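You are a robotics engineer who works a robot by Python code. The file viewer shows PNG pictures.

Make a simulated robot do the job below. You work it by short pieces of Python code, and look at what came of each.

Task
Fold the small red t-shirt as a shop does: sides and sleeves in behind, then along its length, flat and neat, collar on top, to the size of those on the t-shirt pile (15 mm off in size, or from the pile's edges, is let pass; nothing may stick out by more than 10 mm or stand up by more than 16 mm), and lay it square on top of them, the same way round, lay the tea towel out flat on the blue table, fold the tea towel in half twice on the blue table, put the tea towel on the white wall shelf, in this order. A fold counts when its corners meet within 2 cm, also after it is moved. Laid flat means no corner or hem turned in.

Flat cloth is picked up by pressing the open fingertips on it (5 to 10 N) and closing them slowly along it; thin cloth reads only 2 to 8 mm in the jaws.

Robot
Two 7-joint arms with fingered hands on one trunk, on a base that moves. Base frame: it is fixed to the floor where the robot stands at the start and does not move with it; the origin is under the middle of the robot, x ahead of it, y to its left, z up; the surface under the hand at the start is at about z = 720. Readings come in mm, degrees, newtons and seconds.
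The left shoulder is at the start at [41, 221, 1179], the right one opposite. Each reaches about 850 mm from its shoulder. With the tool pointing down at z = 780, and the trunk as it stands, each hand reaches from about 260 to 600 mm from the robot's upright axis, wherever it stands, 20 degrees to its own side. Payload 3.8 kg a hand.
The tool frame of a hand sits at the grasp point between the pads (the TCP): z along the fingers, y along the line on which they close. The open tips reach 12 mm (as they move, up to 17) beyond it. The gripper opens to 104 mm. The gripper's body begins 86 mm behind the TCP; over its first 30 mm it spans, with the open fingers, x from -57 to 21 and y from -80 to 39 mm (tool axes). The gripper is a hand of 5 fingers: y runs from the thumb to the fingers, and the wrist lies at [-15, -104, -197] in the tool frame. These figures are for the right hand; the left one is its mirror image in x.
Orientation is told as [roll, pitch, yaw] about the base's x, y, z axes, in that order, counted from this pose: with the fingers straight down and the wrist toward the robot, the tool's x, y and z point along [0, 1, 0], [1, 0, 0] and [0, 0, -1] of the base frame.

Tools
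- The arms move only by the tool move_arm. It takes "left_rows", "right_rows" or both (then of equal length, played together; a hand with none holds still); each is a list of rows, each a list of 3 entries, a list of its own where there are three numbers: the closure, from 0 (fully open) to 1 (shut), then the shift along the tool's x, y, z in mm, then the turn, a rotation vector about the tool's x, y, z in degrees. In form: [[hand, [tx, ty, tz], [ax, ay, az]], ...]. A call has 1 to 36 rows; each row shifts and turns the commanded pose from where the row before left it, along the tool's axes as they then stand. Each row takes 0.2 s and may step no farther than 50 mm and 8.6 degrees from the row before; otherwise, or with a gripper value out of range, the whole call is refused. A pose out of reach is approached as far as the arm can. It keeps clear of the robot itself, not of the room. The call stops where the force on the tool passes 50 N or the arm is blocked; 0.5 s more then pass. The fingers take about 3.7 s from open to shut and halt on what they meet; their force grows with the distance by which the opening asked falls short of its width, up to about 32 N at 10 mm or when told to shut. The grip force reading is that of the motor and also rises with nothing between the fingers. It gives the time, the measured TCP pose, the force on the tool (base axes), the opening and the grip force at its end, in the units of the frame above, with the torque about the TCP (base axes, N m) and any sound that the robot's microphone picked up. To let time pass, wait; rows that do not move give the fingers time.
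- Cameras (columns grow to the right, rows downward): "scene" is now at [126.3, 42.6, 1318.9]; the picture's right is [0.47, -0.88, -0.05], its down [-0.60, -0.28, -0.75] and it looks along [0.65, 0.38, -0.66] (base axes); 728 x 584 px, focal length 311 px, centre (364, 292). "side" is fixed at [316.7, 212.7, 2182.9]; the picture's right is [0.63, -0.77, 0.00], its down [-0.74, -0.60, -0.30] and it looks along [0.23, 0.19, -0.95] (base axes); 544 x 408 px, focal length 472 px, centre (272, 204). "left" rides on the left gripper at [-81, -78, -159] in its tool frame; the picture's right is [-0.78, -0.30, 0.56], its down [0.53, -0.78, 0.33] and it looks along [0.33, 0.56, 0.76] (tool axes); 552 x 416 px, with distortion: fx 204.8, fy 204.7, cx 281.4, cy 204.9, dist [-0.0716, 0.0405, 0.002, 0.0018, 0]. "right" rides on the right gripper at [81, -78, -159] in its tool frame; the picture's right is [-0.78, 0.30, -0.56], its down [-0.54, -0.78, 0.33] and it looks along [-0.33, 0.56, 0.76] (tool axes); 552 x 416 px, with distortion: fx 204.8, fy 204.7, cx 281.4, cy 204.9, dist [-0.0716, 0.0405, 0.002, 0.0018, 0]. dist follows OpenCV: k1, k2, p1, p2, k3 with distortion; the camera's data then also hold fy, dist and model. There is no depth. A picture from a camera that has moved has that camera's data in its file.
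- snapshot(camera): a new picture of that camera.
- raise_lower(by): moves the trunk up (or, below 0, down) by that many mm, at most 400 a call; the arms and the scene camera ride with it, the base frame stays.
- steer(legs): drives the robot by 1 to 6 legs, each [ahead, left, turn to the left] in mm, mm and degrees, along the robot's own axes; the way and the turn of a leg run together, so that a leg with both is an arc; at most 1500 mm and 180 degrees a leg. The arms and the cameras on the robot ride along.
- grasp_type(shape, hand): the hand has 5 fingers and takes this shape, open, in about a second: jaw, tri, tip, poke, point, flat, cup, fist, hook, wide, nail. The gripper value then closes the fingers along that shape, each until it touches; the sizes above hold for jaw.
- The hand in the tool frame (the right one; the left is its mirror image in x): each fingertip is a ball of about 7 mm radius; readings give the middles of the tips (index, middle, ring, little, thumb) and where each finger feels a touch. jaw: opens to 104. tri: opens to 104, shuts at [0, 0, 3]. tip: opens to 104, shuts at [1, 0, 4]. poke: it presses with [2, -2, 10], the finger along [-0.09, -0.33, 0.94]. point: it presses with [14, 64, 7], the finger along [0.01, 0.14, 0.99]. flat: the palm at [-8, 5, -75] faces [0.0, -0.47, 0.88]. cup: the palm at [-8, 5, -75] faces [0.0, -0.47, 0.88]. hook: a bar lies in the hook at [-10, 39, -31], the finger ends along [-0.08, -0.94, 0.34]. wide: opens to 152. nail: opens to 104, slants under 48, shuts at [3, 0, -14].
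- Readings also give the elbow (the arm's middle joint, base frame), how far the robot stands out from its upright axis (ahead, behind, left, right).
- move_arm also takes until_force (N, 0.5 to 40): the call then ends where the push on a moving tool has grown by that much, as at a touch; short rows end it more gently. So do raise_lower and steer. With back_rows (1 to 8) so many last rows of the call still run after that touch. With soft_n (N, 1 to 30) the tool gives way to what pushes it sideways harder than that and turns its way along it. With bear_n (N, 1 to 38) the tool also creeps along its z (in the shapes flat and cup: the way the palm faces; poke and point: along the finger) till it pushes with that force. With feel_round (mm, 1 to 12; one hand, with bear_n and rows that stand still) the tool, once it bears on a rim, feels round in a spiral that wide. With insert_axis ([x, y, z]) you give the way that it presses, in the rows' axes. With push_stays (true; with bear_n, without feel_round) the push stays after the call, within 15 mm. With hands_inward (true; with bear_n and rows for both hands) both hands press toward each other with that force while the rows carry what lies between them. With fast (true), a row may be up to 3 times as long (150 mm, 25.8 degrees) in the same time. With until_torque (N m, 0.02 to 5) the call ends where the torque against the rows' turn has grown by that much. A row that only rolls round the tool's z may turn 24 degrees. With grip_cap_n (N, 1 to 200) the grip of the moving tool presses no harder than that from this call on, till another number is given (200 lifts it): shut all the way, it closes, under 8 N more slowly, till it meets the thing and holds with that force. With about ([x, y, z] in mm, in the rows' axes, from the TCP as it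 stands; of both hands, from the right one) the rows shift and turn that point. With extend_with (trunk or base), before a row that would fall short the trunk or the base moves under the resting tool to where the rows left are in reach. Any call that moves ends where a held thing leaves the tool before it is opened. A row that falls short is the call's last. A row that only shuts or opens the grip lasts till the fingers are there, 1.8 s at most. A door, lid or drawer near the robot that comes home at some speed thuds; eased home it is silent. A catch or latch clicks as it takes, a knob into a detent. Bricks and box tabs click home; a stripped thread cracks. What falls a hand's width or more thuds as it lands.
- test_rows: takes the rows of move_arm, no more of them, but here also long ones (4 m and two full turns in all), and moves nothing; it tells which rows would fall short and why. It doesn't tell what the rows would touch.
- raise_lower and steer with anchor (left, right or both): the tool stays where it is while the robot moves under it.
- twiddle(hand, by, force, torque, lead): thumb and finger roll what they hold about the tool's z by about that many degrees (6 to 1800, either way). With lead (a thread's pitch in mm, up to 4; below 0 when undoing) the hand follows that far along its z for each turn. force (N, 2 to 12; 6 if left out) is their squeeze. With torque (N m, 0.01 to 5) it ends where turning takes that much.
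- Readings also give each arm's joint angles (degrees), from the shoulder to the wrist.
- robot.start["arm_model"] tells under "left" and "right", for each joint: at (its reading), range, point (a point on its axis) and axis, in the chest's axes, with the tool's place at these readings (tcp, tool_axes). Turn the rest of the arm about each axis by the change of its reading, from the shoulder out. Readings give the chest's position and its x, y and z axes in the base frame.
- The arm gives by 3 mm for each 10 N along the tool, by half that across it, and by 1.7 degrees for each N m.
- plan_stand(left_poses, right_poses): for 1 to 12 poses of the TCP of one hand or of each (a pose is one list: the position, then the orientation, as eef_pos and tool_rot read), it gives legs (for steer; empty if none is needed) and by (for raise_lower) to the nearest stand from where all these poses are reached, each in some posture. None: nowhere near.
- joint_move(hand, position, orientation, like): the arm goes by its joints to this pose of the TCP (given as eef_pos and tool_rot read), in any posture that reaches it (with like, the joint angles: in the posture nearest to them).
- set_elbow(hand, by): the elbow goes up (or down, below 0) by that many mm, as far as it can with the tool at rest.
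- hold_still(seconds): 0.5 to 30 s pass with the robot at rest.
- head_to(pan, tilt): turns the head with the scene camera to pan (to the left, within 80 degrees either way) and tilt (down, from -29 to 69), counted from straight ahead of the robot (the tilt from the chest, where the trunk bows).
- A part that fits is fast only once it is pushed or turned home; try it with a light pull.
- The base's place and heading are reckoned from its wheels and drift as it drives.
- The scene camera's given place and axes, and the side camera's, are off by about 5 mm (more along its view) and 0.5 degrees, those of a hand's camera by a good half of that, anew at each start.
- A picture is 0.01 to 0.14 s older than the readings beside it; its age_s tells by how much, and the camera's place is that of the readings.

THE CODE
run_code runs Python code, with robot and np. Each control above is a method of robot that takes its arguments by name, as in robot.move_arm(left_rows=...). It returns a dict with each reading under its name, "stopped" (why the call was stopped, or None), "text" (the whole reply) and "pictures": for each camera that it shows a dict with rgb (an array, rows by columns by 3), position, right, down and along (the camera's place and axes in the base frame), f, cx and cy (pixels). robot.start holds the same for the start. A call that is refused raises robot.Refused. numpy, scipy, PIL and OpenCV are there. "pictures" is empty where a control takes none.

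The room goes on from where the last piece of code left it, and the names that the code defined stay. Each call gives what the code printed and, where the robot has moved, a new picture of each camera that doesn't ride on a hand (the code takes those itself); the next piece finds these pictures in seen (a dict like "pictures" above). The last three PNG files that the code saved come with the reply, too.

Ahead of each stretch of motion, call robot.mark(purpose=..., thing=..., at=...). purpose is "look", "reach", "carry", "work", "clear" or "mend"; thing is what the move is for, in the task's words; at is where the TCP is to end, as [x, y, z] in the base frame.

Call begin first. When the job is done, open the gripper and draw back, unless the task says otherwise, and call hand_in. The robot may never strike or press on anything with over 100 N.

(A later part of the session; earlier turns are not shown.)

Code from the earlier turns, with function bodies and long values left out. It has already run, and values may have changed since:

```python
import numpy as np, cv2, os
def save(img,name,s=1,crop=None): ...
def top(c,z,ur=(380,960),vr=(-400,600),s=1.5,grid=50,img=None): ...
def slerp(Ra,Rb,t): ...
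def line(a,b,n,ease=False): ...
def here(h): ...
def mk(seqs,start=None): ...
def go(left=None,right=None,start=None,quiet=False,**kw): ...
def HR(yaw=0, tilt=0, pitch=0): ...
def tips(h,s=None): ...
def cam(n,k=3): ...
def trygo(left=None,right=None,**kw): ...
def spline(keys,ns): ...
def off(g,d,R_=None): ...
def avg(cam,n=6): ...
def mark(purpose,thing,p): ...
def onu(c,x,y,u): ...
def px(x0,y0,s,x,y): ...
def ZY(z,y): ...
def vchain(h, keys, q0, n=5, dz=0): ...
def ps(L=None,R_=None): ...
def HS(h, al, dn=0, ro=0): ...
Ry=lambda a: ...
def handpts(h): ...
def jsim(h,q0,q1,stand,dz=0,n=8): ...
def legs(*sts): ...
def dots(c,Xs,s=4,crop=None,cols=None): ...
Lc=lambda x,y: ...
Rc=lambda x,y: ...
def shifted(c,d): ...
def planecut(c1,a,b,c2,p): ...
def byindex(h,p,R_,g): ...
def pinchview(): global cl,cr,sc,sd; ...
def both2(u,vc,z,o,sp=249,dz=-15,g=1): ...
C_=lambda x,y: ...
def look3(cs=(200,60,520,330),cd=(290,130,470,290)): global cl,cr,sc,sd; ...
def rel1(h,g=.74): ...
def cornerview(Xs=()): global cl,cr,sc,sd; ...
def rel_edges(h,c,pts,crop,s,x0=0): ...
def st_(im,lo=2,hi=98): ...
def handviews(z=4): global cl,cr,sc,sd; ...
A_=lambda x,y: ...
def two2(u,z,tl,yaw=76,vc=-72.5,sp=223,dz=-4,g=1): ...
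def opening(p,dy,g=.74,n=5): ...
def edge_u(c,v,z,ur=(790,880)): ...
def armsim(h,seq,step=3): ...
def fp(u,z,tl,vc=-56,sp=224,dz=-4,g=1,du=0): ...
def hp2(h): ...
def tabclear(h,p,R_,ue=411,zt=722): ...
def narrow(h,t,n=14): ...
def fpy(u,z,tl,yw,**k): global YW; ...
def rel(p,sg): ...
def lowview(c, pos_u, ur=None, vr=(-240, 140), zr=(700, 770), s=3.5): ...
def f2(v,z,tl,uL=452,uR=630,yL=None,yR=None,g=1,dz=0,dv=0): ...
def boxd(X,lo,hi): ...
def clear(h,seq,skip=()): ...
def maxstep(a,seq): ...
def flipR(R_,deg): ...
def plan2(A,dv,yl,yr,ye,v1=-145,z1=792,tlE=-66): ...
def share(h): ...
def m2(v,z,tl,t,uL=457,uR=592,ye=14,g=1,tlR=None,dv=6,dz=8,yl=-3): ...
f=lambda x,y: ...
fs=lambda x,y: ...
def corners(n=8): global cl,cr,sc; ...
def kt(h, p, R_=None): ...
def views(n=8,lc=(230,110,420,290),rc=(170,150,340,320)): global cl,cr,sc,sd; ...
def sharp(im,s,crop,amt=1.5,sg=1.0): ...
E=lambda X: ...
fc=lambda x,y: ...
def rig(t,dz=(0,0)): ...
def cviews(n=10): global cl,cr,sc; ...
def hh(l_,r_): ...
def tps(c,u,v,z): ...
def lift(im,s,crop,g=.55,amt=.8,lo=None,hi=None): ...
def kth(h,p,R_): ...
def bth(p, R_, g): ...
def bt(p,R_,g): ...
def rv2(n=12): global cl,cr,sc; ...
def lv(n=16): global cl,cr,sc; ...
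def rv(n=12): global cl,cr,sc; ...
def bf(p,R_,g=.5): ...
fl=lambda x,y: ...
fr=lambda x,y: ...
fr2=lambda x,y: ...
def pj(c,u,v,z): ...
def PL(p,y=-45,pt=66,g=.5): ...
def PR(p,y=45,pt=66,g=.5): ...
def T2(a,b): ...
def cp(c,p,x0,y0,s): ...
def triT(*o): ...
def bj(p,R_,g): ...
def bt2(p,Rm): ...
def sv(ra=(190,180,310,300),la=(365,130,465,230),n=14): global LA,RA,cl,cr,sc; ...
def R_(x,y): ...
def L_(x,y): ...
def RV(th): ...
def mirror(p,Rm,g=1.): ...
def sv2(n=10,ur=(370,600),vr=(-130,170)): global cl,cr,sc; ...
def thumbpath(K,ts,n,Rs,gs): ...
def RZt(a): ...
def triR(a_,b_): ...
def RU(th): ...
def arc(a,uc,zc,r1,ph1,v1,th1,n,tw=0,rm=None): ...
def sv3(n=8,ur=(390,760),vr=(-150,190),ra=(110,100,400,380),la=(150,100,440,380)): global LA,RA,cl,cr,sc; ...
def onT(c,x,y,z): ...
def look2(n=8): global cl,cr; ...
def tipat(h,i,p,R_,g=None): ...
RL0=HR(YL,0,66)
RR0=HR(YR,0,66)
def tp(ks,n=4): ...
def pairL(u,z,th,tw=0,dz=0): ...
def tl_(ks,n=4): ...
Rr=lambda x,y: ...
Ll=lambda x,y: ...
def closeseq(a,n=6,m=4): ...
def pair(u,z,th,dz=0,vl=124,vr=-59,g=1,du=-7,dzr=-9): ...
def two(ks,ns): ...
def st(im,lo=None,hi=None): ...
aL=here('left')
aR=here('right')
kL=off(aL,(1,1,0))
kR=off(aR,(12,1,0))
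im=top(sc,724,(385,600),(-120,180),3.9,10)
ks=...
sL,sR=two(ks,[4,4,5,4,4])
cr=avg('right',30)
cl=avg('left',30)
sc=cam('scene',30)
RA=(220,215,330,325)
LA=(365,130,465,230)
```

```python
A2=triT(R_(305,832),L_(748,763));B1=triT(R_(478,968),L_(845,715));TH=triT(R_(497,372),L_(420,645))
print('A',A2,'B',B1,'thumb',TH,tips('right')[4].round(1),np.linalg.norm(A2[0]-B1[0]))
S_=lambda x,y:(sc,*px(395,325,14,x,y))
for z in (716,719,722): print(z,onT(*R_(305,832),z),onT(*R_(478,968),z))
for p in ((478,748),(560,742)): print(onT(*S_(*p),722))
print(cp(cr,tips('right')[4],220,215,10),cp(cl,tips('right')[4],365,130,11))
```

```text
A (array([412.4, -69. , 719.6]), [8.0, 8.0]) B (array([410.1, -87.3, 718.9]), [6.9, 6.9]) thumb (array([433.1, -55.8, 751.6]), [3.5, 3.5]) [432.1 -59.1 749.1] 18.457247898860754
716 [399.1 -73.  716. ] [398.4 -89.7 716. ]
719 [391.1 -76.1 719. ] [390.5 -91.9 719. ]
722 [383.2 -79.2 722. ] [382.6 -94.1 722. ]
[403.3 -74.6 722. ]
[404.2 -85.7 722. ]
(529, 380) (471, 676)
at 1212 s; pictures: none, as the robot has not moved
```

```python
print('top B edge',onT(*S_(598,370),760),onT(*S_(550,150),750))
for i,p in ((0,(295,410)),(1,(385,325))): print(i,onT(*S_(*p),tips('right')[i][2]+3),tips('right')[i].round(1))
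Ll=lambda x,y:(cl,*px(200,130,5,x,y));Rr=lambda x,y:(cr,*px(110,130,5,x,y))
for n,p in (('apex',(433,808)),('top',(478,765)),('top2',(550,755)),('bot',(470,833)),('bot2',(530,820)),('mid',(700,660))):
    print(n,[onu(cl,*px(200,130,5,*p),u).round(0) for u in (420,426)])
print('loop tri',triT(Rr(160,343),Ll(447,785)),triT(Rr(150,378),Ll(450,830)))
print('L thumb',tips('left')[4].round(1),cp(cl,tips('left')[4],200,130,5))
save(lift(cl['rgb'],12,(240,230,340,315),.65,.7),'a.png');save(lift(cr['rgb'],14,(125,160,205,230),.65,.7),'b.png')
save(lift(sc['rgb'],14,(285,315,365,385),.65,.7),'c.png')
```

```text
top B edge [441.3 -88.  760. ] [478.2 -88.1 750. ]
0 [434.2 -47.  763.1] [430.7 -49.9 760.1]
1 [446.1 -59.9 763.3] [443.5 -62.6 760.3]
apex [array([420., 154., 739.]), array([426., 152., 738.])]
top [array([420., 145., 741.]), array([426., 142., 739.])]
top2 [array([420., 133., 736.]), array([426., 130., 734.])]
bot [array([420., 151., 733.]), array([426., 148., 731.])]
bot2 [array([420., 141., 729.]), array([426., 138., 727.])]
mid [array([420., 100., 733.]), array([426.,  95., 732.])]
loop tri (array([430.9, 145.1, 728.6]), [9.0, 9.0]) (array([435. , 146.3, 719.7]), [10.5, 10.5])
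L thumb [450.8 123.4 758.9] (446, 612)
at 1212 s; pictures: a.png, b.png, c.png
```

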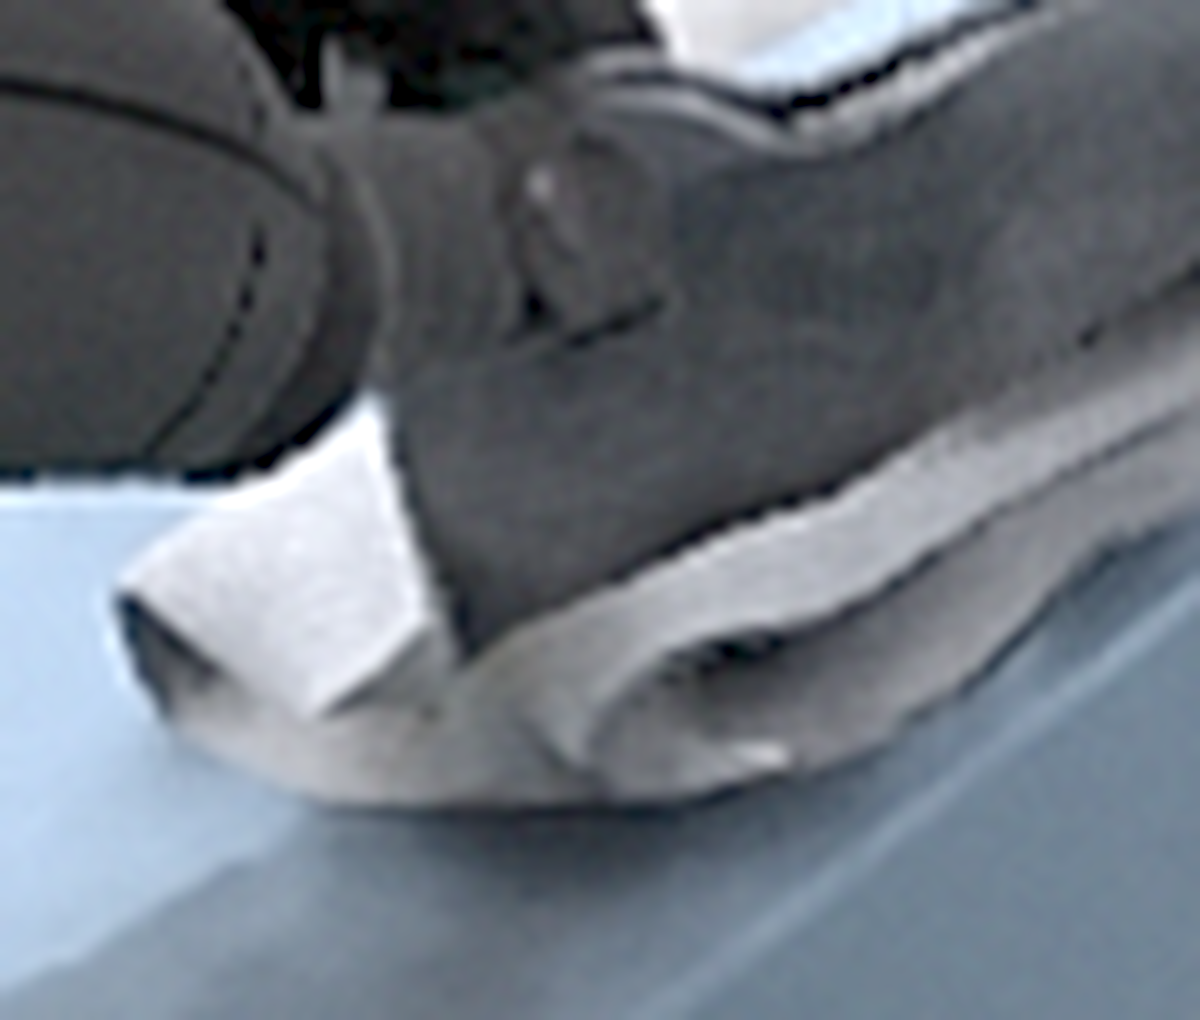

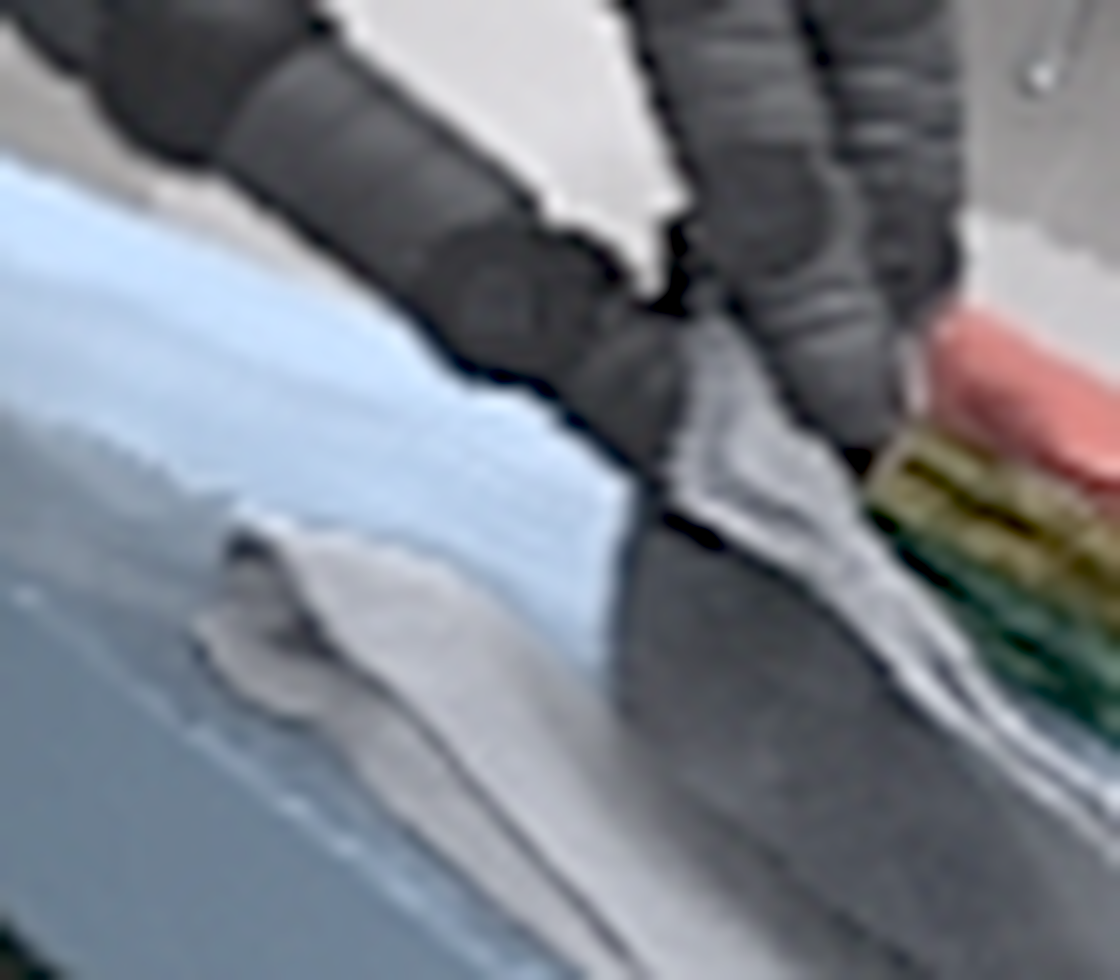

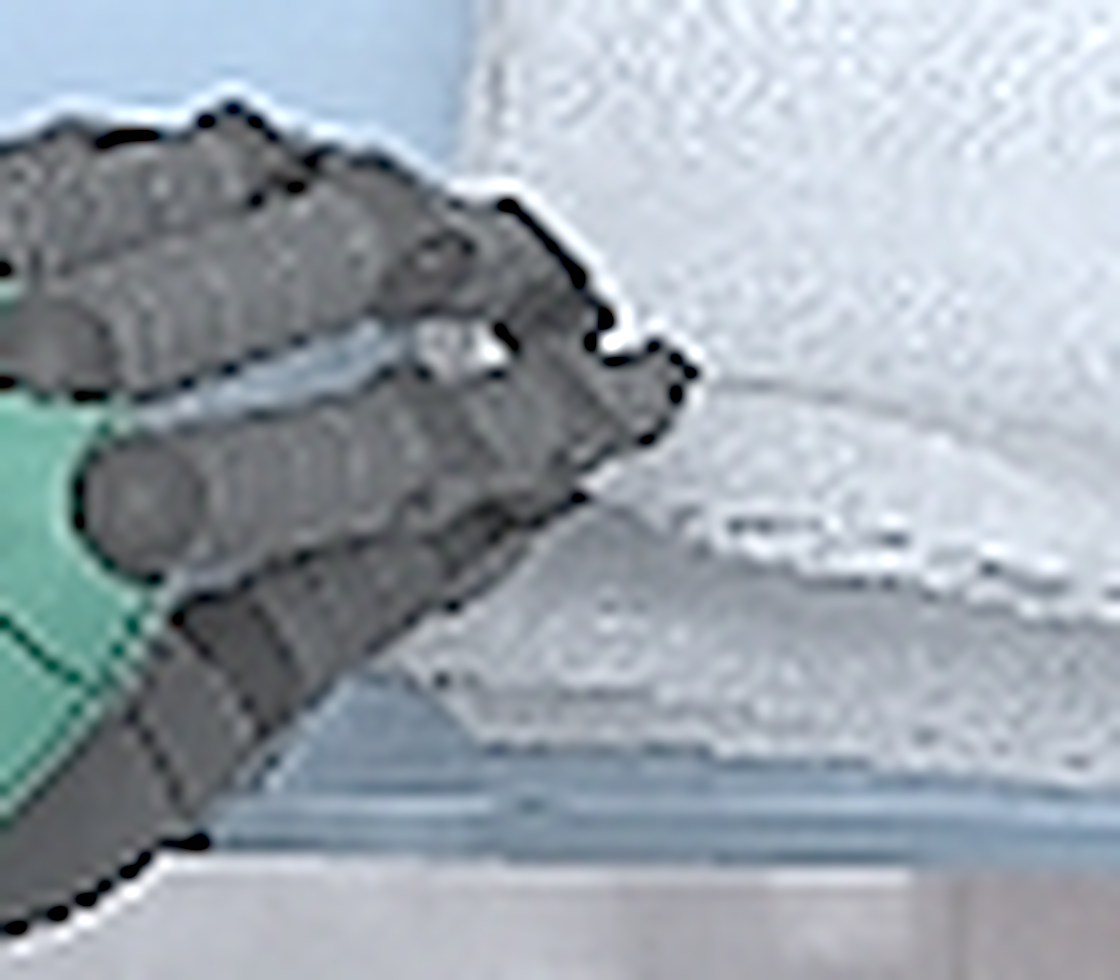

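```python
aL=here('left');aR=here('right')
kL1=(np.array([446,121,762.]),RV(3)@RL0,1);kL=(np.array([443,119.5,752.]),RV(2)@RL0,1)
kR1=(np.array([423,-58,760.]),RV(4)@RR0,1);kR=(np.array([418,-58,753.]),RV(4)@RR0,1)
if trygo(spline([aL,kL1,kL],[4,4]),spline([aR,kR1,kR],[4,4])):
    sv2(12,(370,600),(-120,180))
```

```text
t 1214.1 stopped None
  left T [443.1 119.5 752.6] rpyT [ -3.5 -64.6 -46.9] F [ 0.9 -2.3  1.1] w 0.0 gf 3.7 q [-18.  14.  -8.  90. -42.  55.  48.] elb [ 32. 337. 913.]
  right T [418.4 -58.6 752.3] rpyT [  6.  -63.   40.4] F [-0.3  0.5  0.4] w 0.0 gf 4.0 q [ -7.  51. -48.  95.  28.  51.   2.] elb [ 104. -385.  983.]
at 1214 s; pictures: scene, side, a.png, b.png, c.png
```

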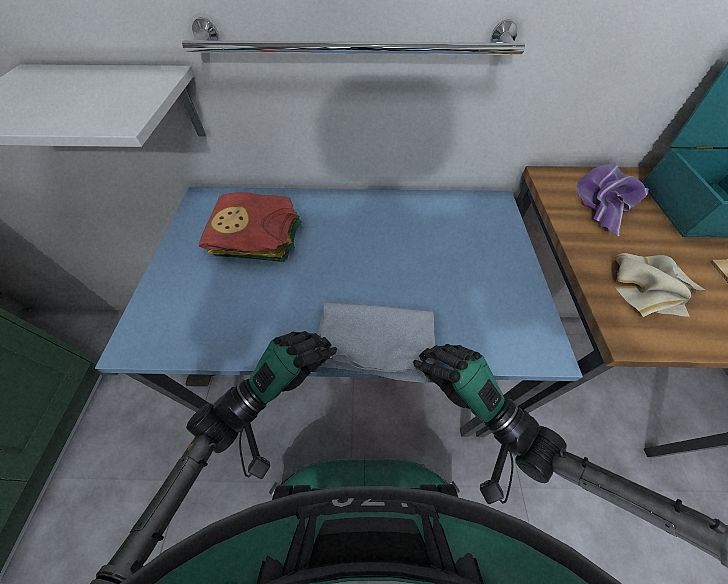

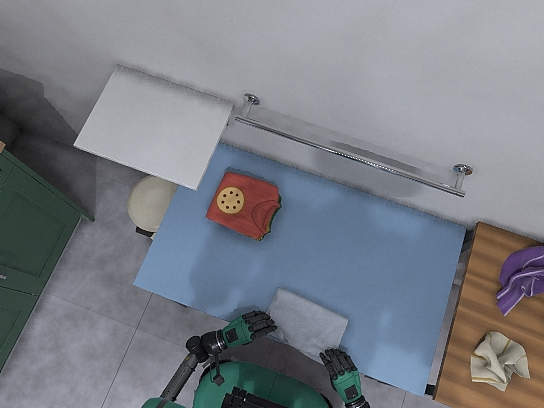

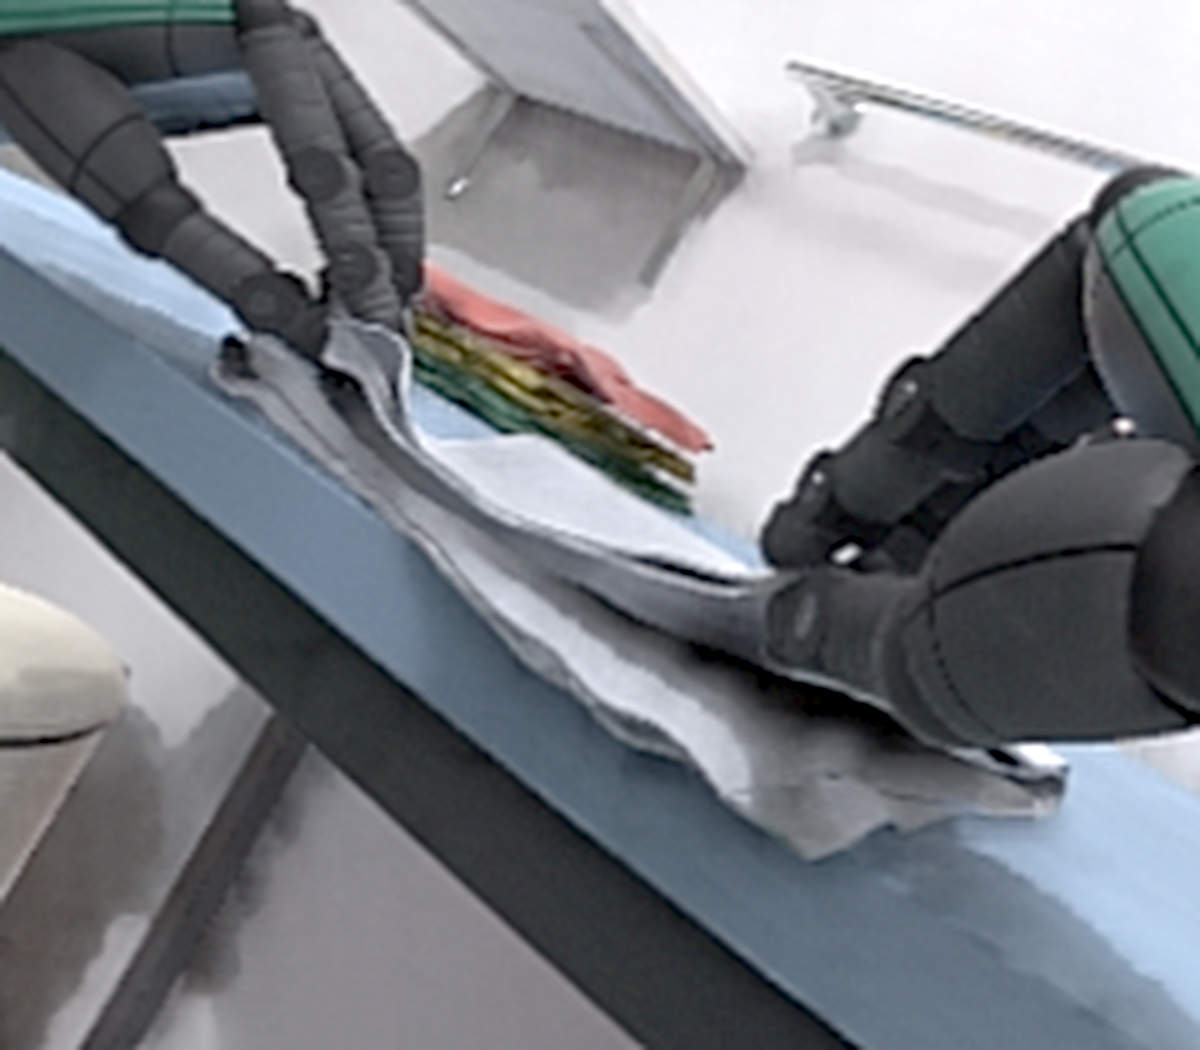

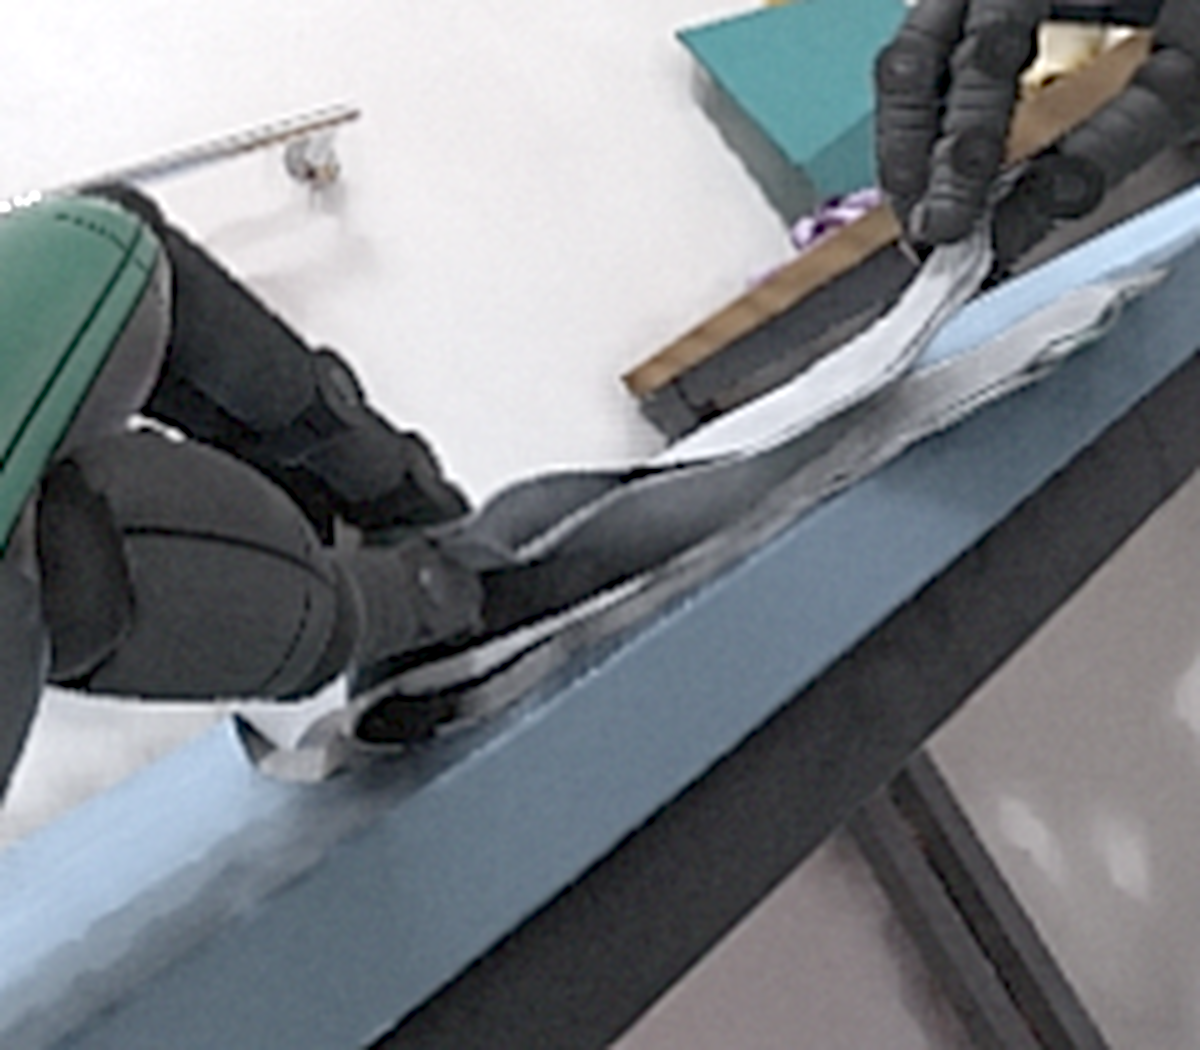

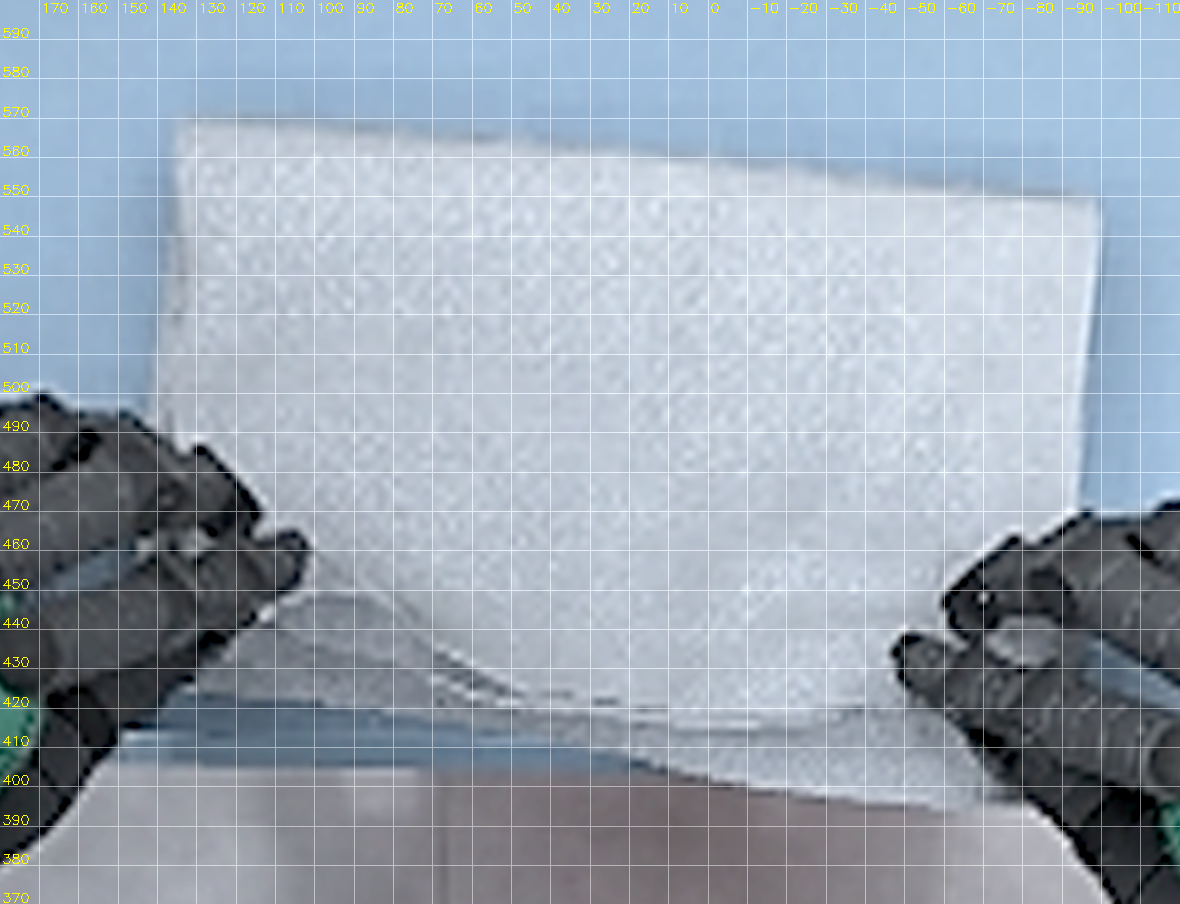

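```python
aL=here('left');aR=here('right');tl=tips('left')[4];print(tl.round(1))
s1=[bj(tl+[0,0,.3*i],aL[1],round(1-.26*i/4,3)) for i in range(1,5)]
k2=bj(tl+[-30,6,2.5],aL[1],.74);k3=bj((398,80,746),HR(-52,0,62),.7);k4=bj((400,22,744),HR(-56,0,58),.68)
s2=spline([s1[-1],k2,k3,k4],[5,3,5])
kR=(np.array([428,-58,772.]),RV(8)@RR0,1)
sR=[aR]*9+line(aR,kR,8,True)
print(maxstep(aL,s1+s2),len(s1+s2),len(sR))
mark('clear','tea towel',k2[0])
if trygo(s1+s2,sR):
    print(tips('left').round(1))
    sv2(12,(370,600),(-120,180))
```

```text
[443.5 119.4 743.7]
(np.float64(20.6), np.float64(1.2)) 17 17
t 1218.0 stopped None
  left T [405.3  13.5 765.1] rpyT [ -0.2 -58.  -55.8] F [ 1.1 -2.2  0.6] w 33.5 gf 0.1 q [-21.  14. -22. 101. -53.  39.  52.] elb [ 18. 329. 915.]
  right T [428.  -57.1 772.2] rpyT [ 11.8 -60.3  35.7] F [-0.8  0.5  0.2] w 0.0 gf 4.1 q [ -7.  54. -47. 101.  31.  45.   4.] elb [ 106. -397.  996.]
[[409.1  -2.5 783. ]
 [422.9   6.4 782.4]
 [435.7  17.7 785. ]
 [442.6  34.7 793.6]
 [399.1  21.9 743.5]]
at 1218 s; pictures: scene, side, a.png, b.png, c.png
```

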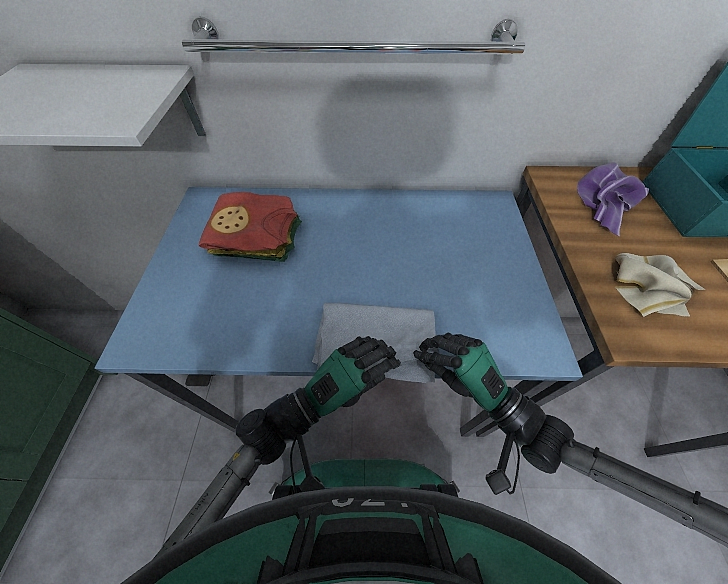

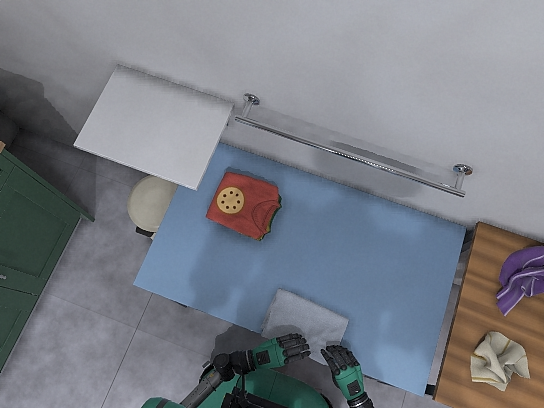

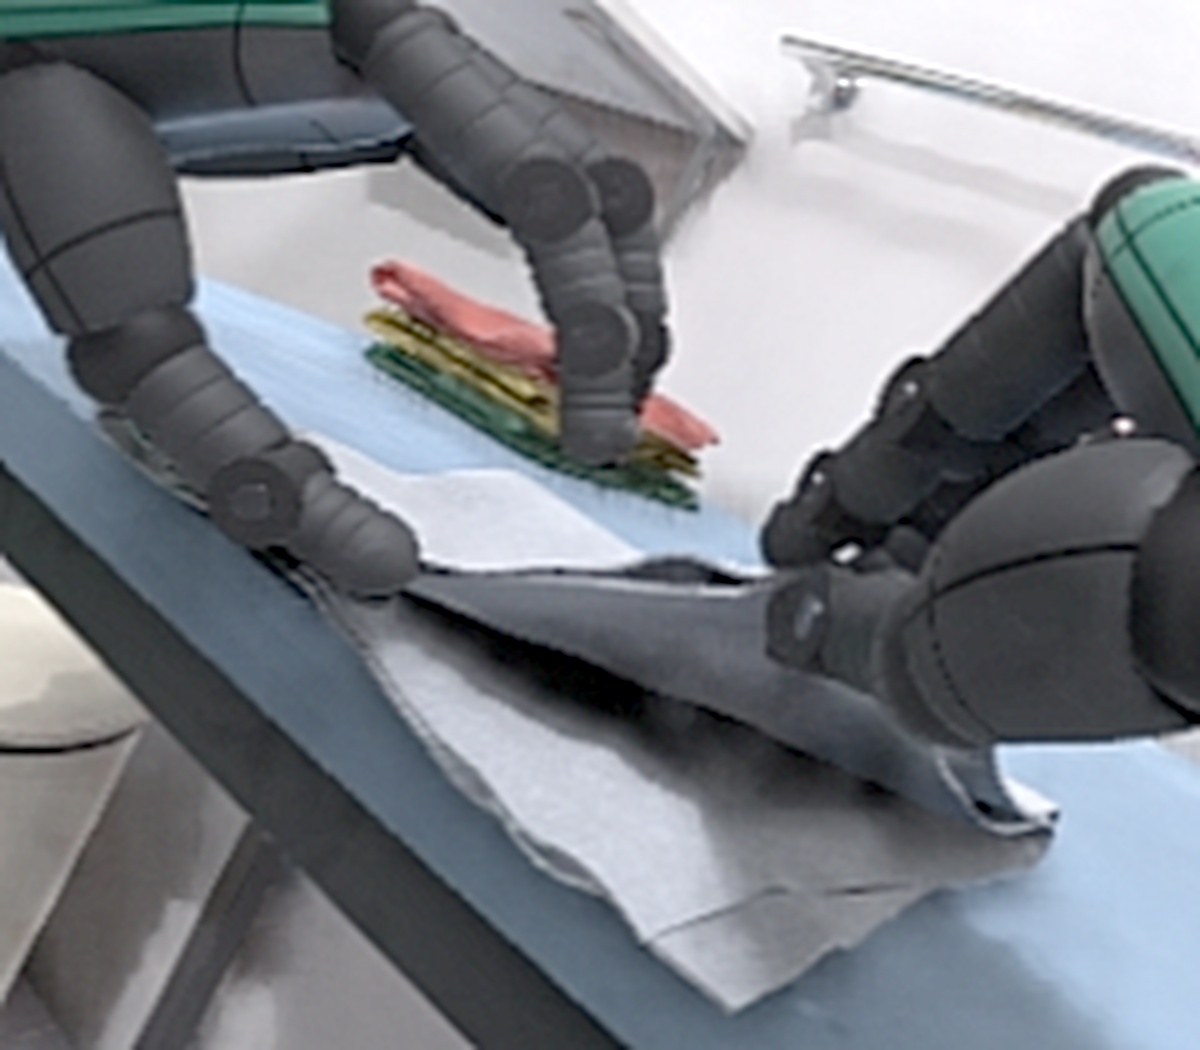

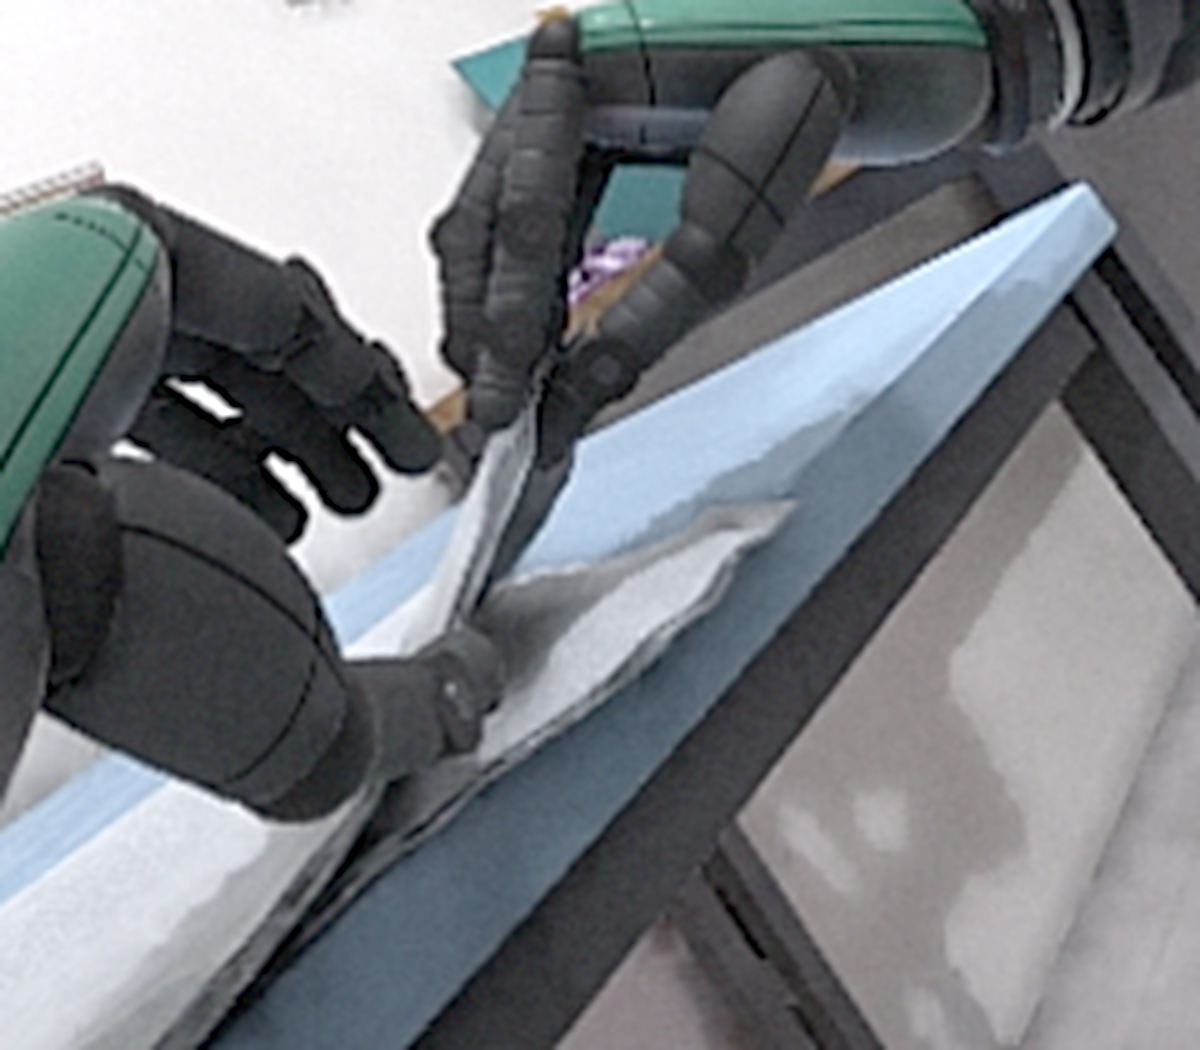

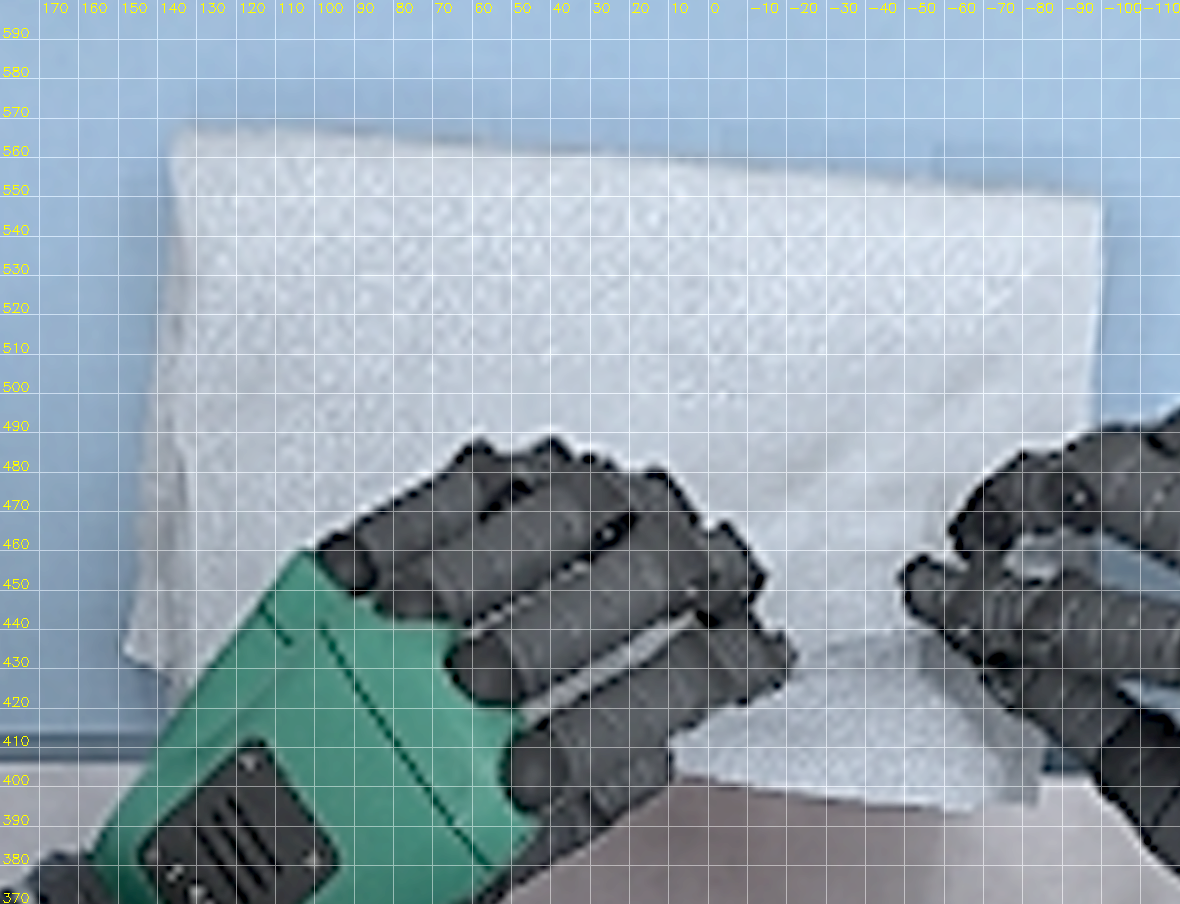

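```python
aL=here('left');aR=here('right')
RP=HR(-42,0,52)
k1=bj((401,8,738),slerp(aL[1],RP,.7),.71);k2=bj((415.5,1,736.5),RP,.72);k3=bj((415.5,1,726),RP,.72)
sL=spline([aL,k1,k2],[4,4]);kR=(np.array([433,-58,780.]),RV(10)@RR0,1)
sR=line(aR,kR,4,True)+[kR]*4
print(min(np.linalg.norm((p[0]+hp2('left')[:,:3]@p[1].T)[:,None]-(q[0]+hp2('right')[:,:3]@q[1].T)[None],axis=2).min() for p,q in zip(sL,sR)))
mark('work','tea towel',k3[0])
if trygo(sL,sR,quiet=True):
    go(line(here('left'),k3,8),until_force=3)
    print(tips('left').round(1))
    sv2(10,(370,600),(-120,180))
```

```text
48.74296414271966
t 1222.6 stopped stopped in row 8 (left hand): the force on the tool changed by as much as was asked; the commanded pose now lies on the row's line, as far along as the tool got
  left T [424.   -5.9 749.9] rpyT [  0.3 -52.  -42. ] F [ 0.7 -2.7  3.9] w 29.6 gf 0.1 q [-20.  15. -32. 102. -24.  17.  21.] elb [ 22. 328. 914.]
  right T [432.5 -57.9 780. ] rpyT [ 13.7 -57.9  33.7] F [-0.3  0.5  0.3] w 0.0 gf 4.1 q [ -8.  56. -46. 104.  33.  41.   4.] elb [ 107. -403. 1004.]
[[433.1 -21.6 764.3]
 [444.   -8.9 764.1]
 [452.5   6.1 767.9]
 [456.4  22.  776.5]
 [414.9   0.5 731.1]]
at 1223 s; pictures: scene, side, a.png, b.png, c.png
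```

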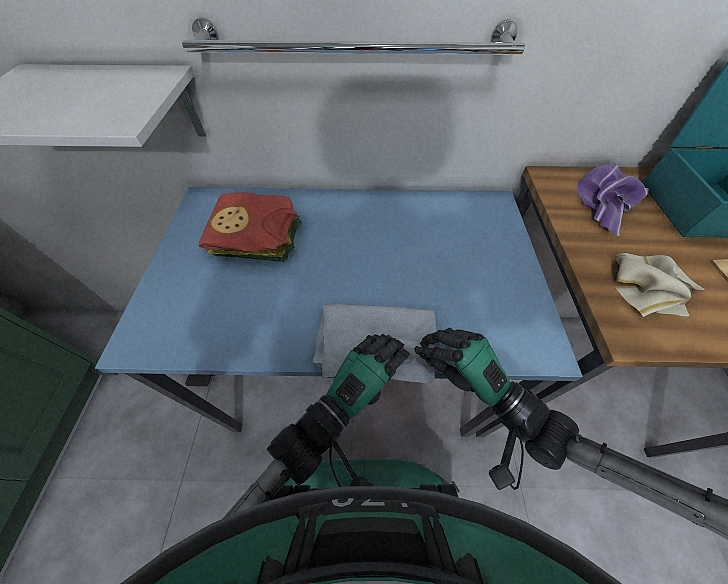

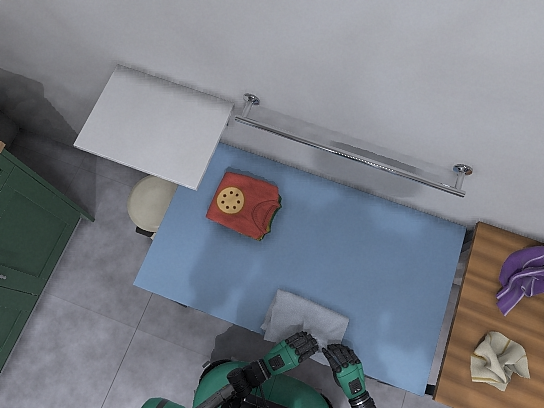

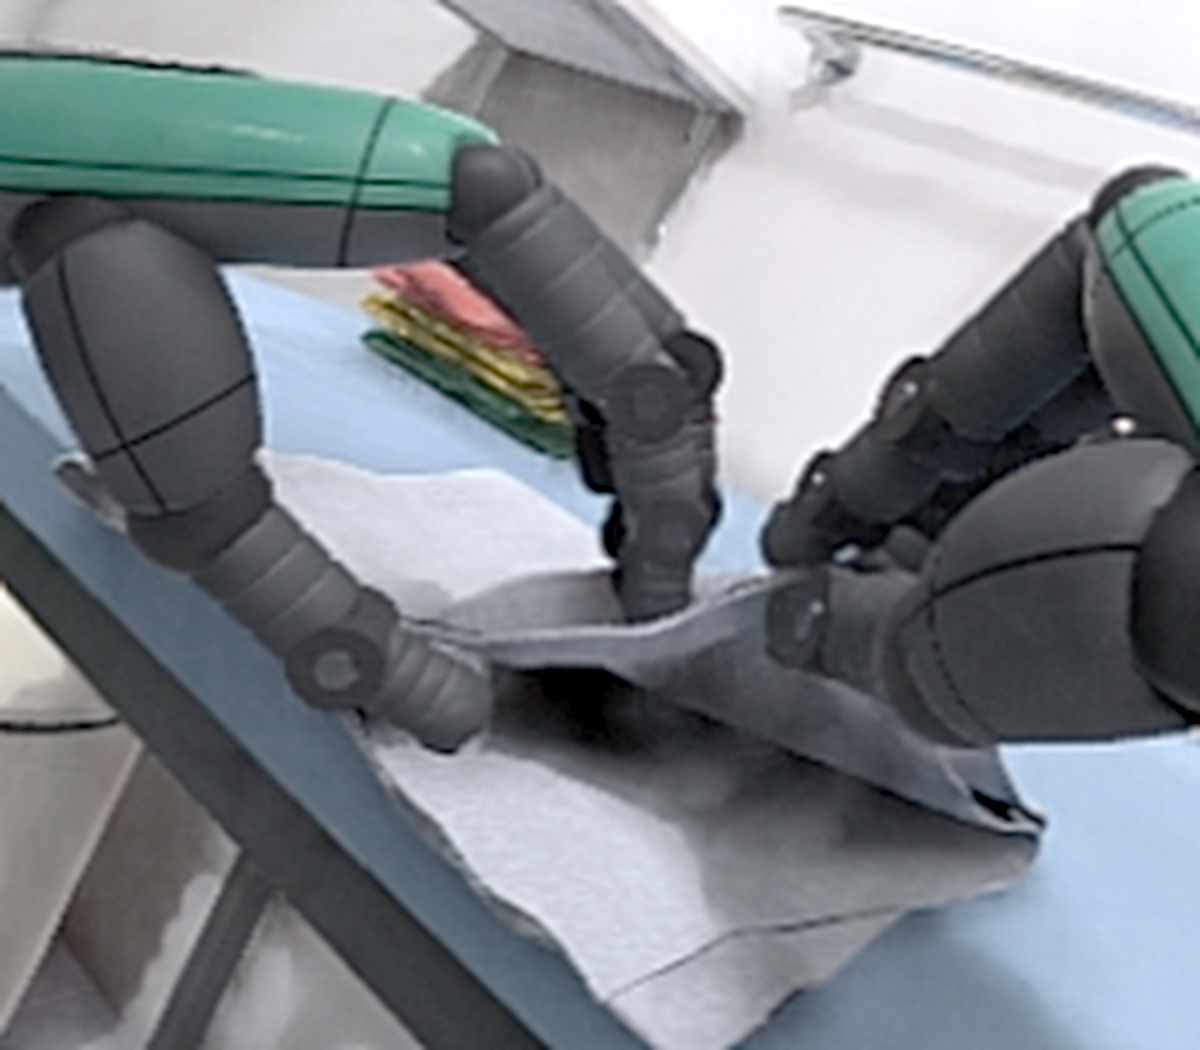

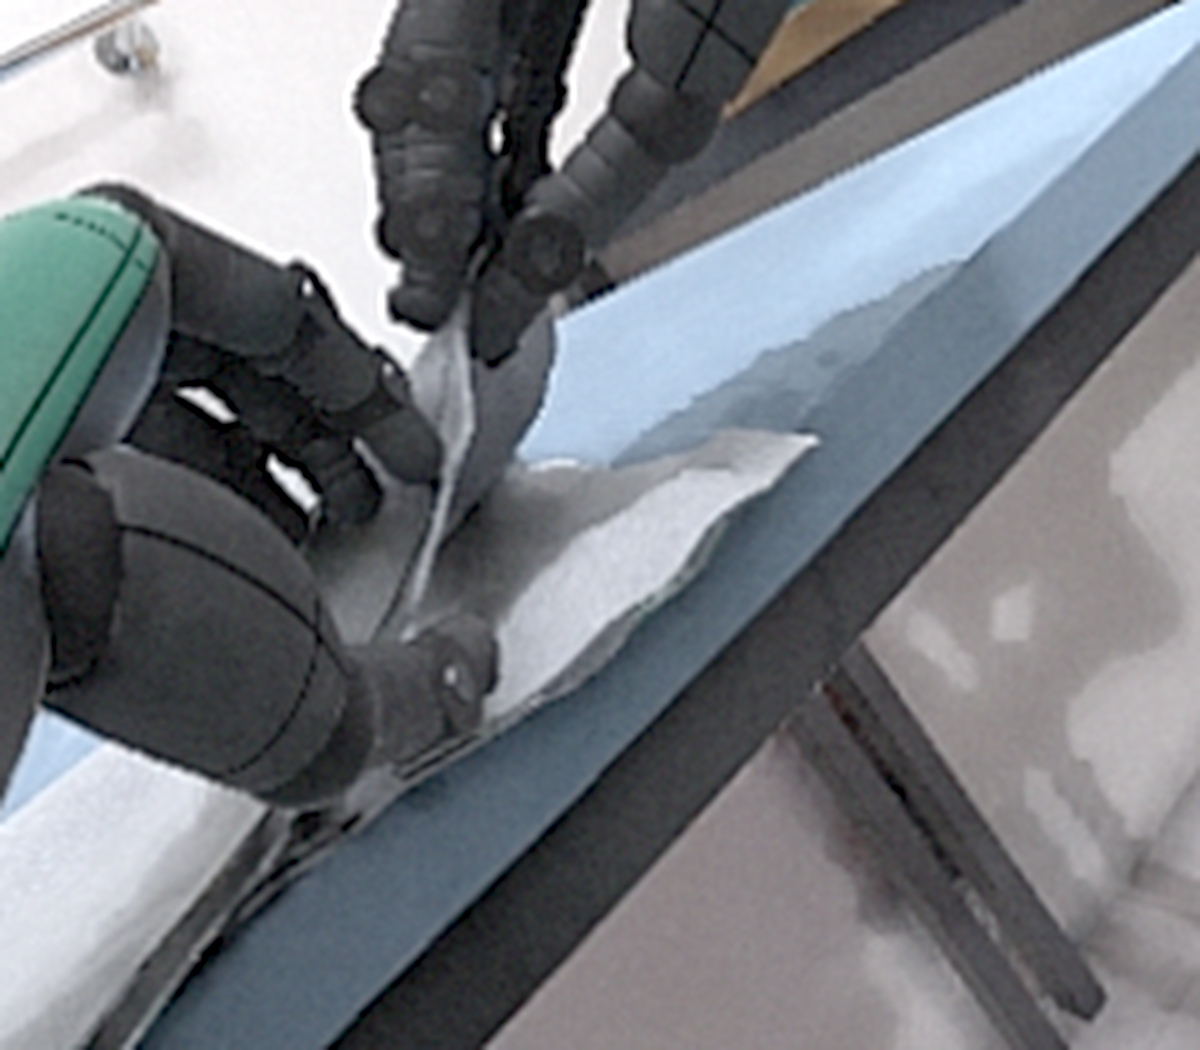

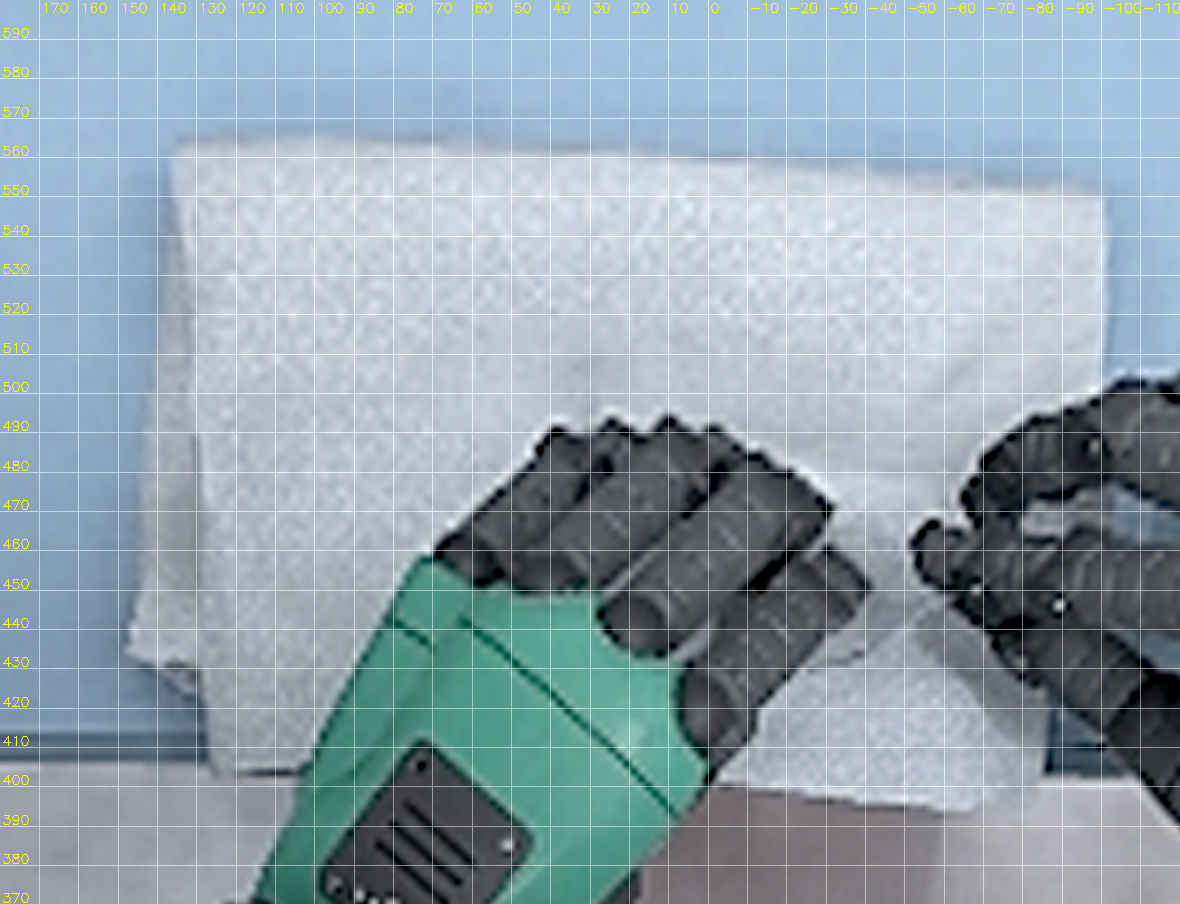

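```python
aR=here('right')
k1=(np.array([414,-57,762.]),RV(6)@RR0,1);k2=(np.array([405,-56,741.]),RV(2)@RR0,1)
mark('work','tea towel',k2[0])
if trygo(None,spline([aR,k1,k2],[4,5])):
    sv2(12,(370,600),(-120,180))
```

```text
t 1224.8 stopped None
  left T [424.   -6.7 751.3] rpyT [  0.4 -52.1 -42. ] F [ 1.  -1.9  5.6] w 30.8 gf 0.2 q [-19.  15. -32. 102. -25.  17.  21.] elb [ 22. 327. 914.]
  right T [404.4 -56.2 741.1] rpyT [  3.5 -64.4  42.7] F [-0.1  0.7  0. ] w 0.0 gf 3.9 q [ -8.  49. -49.  92.  25.  55.   1.] elb [  99. -378.  976.]
at 1225 s; pictures: scene, side, a.png, b.png, c.png
```

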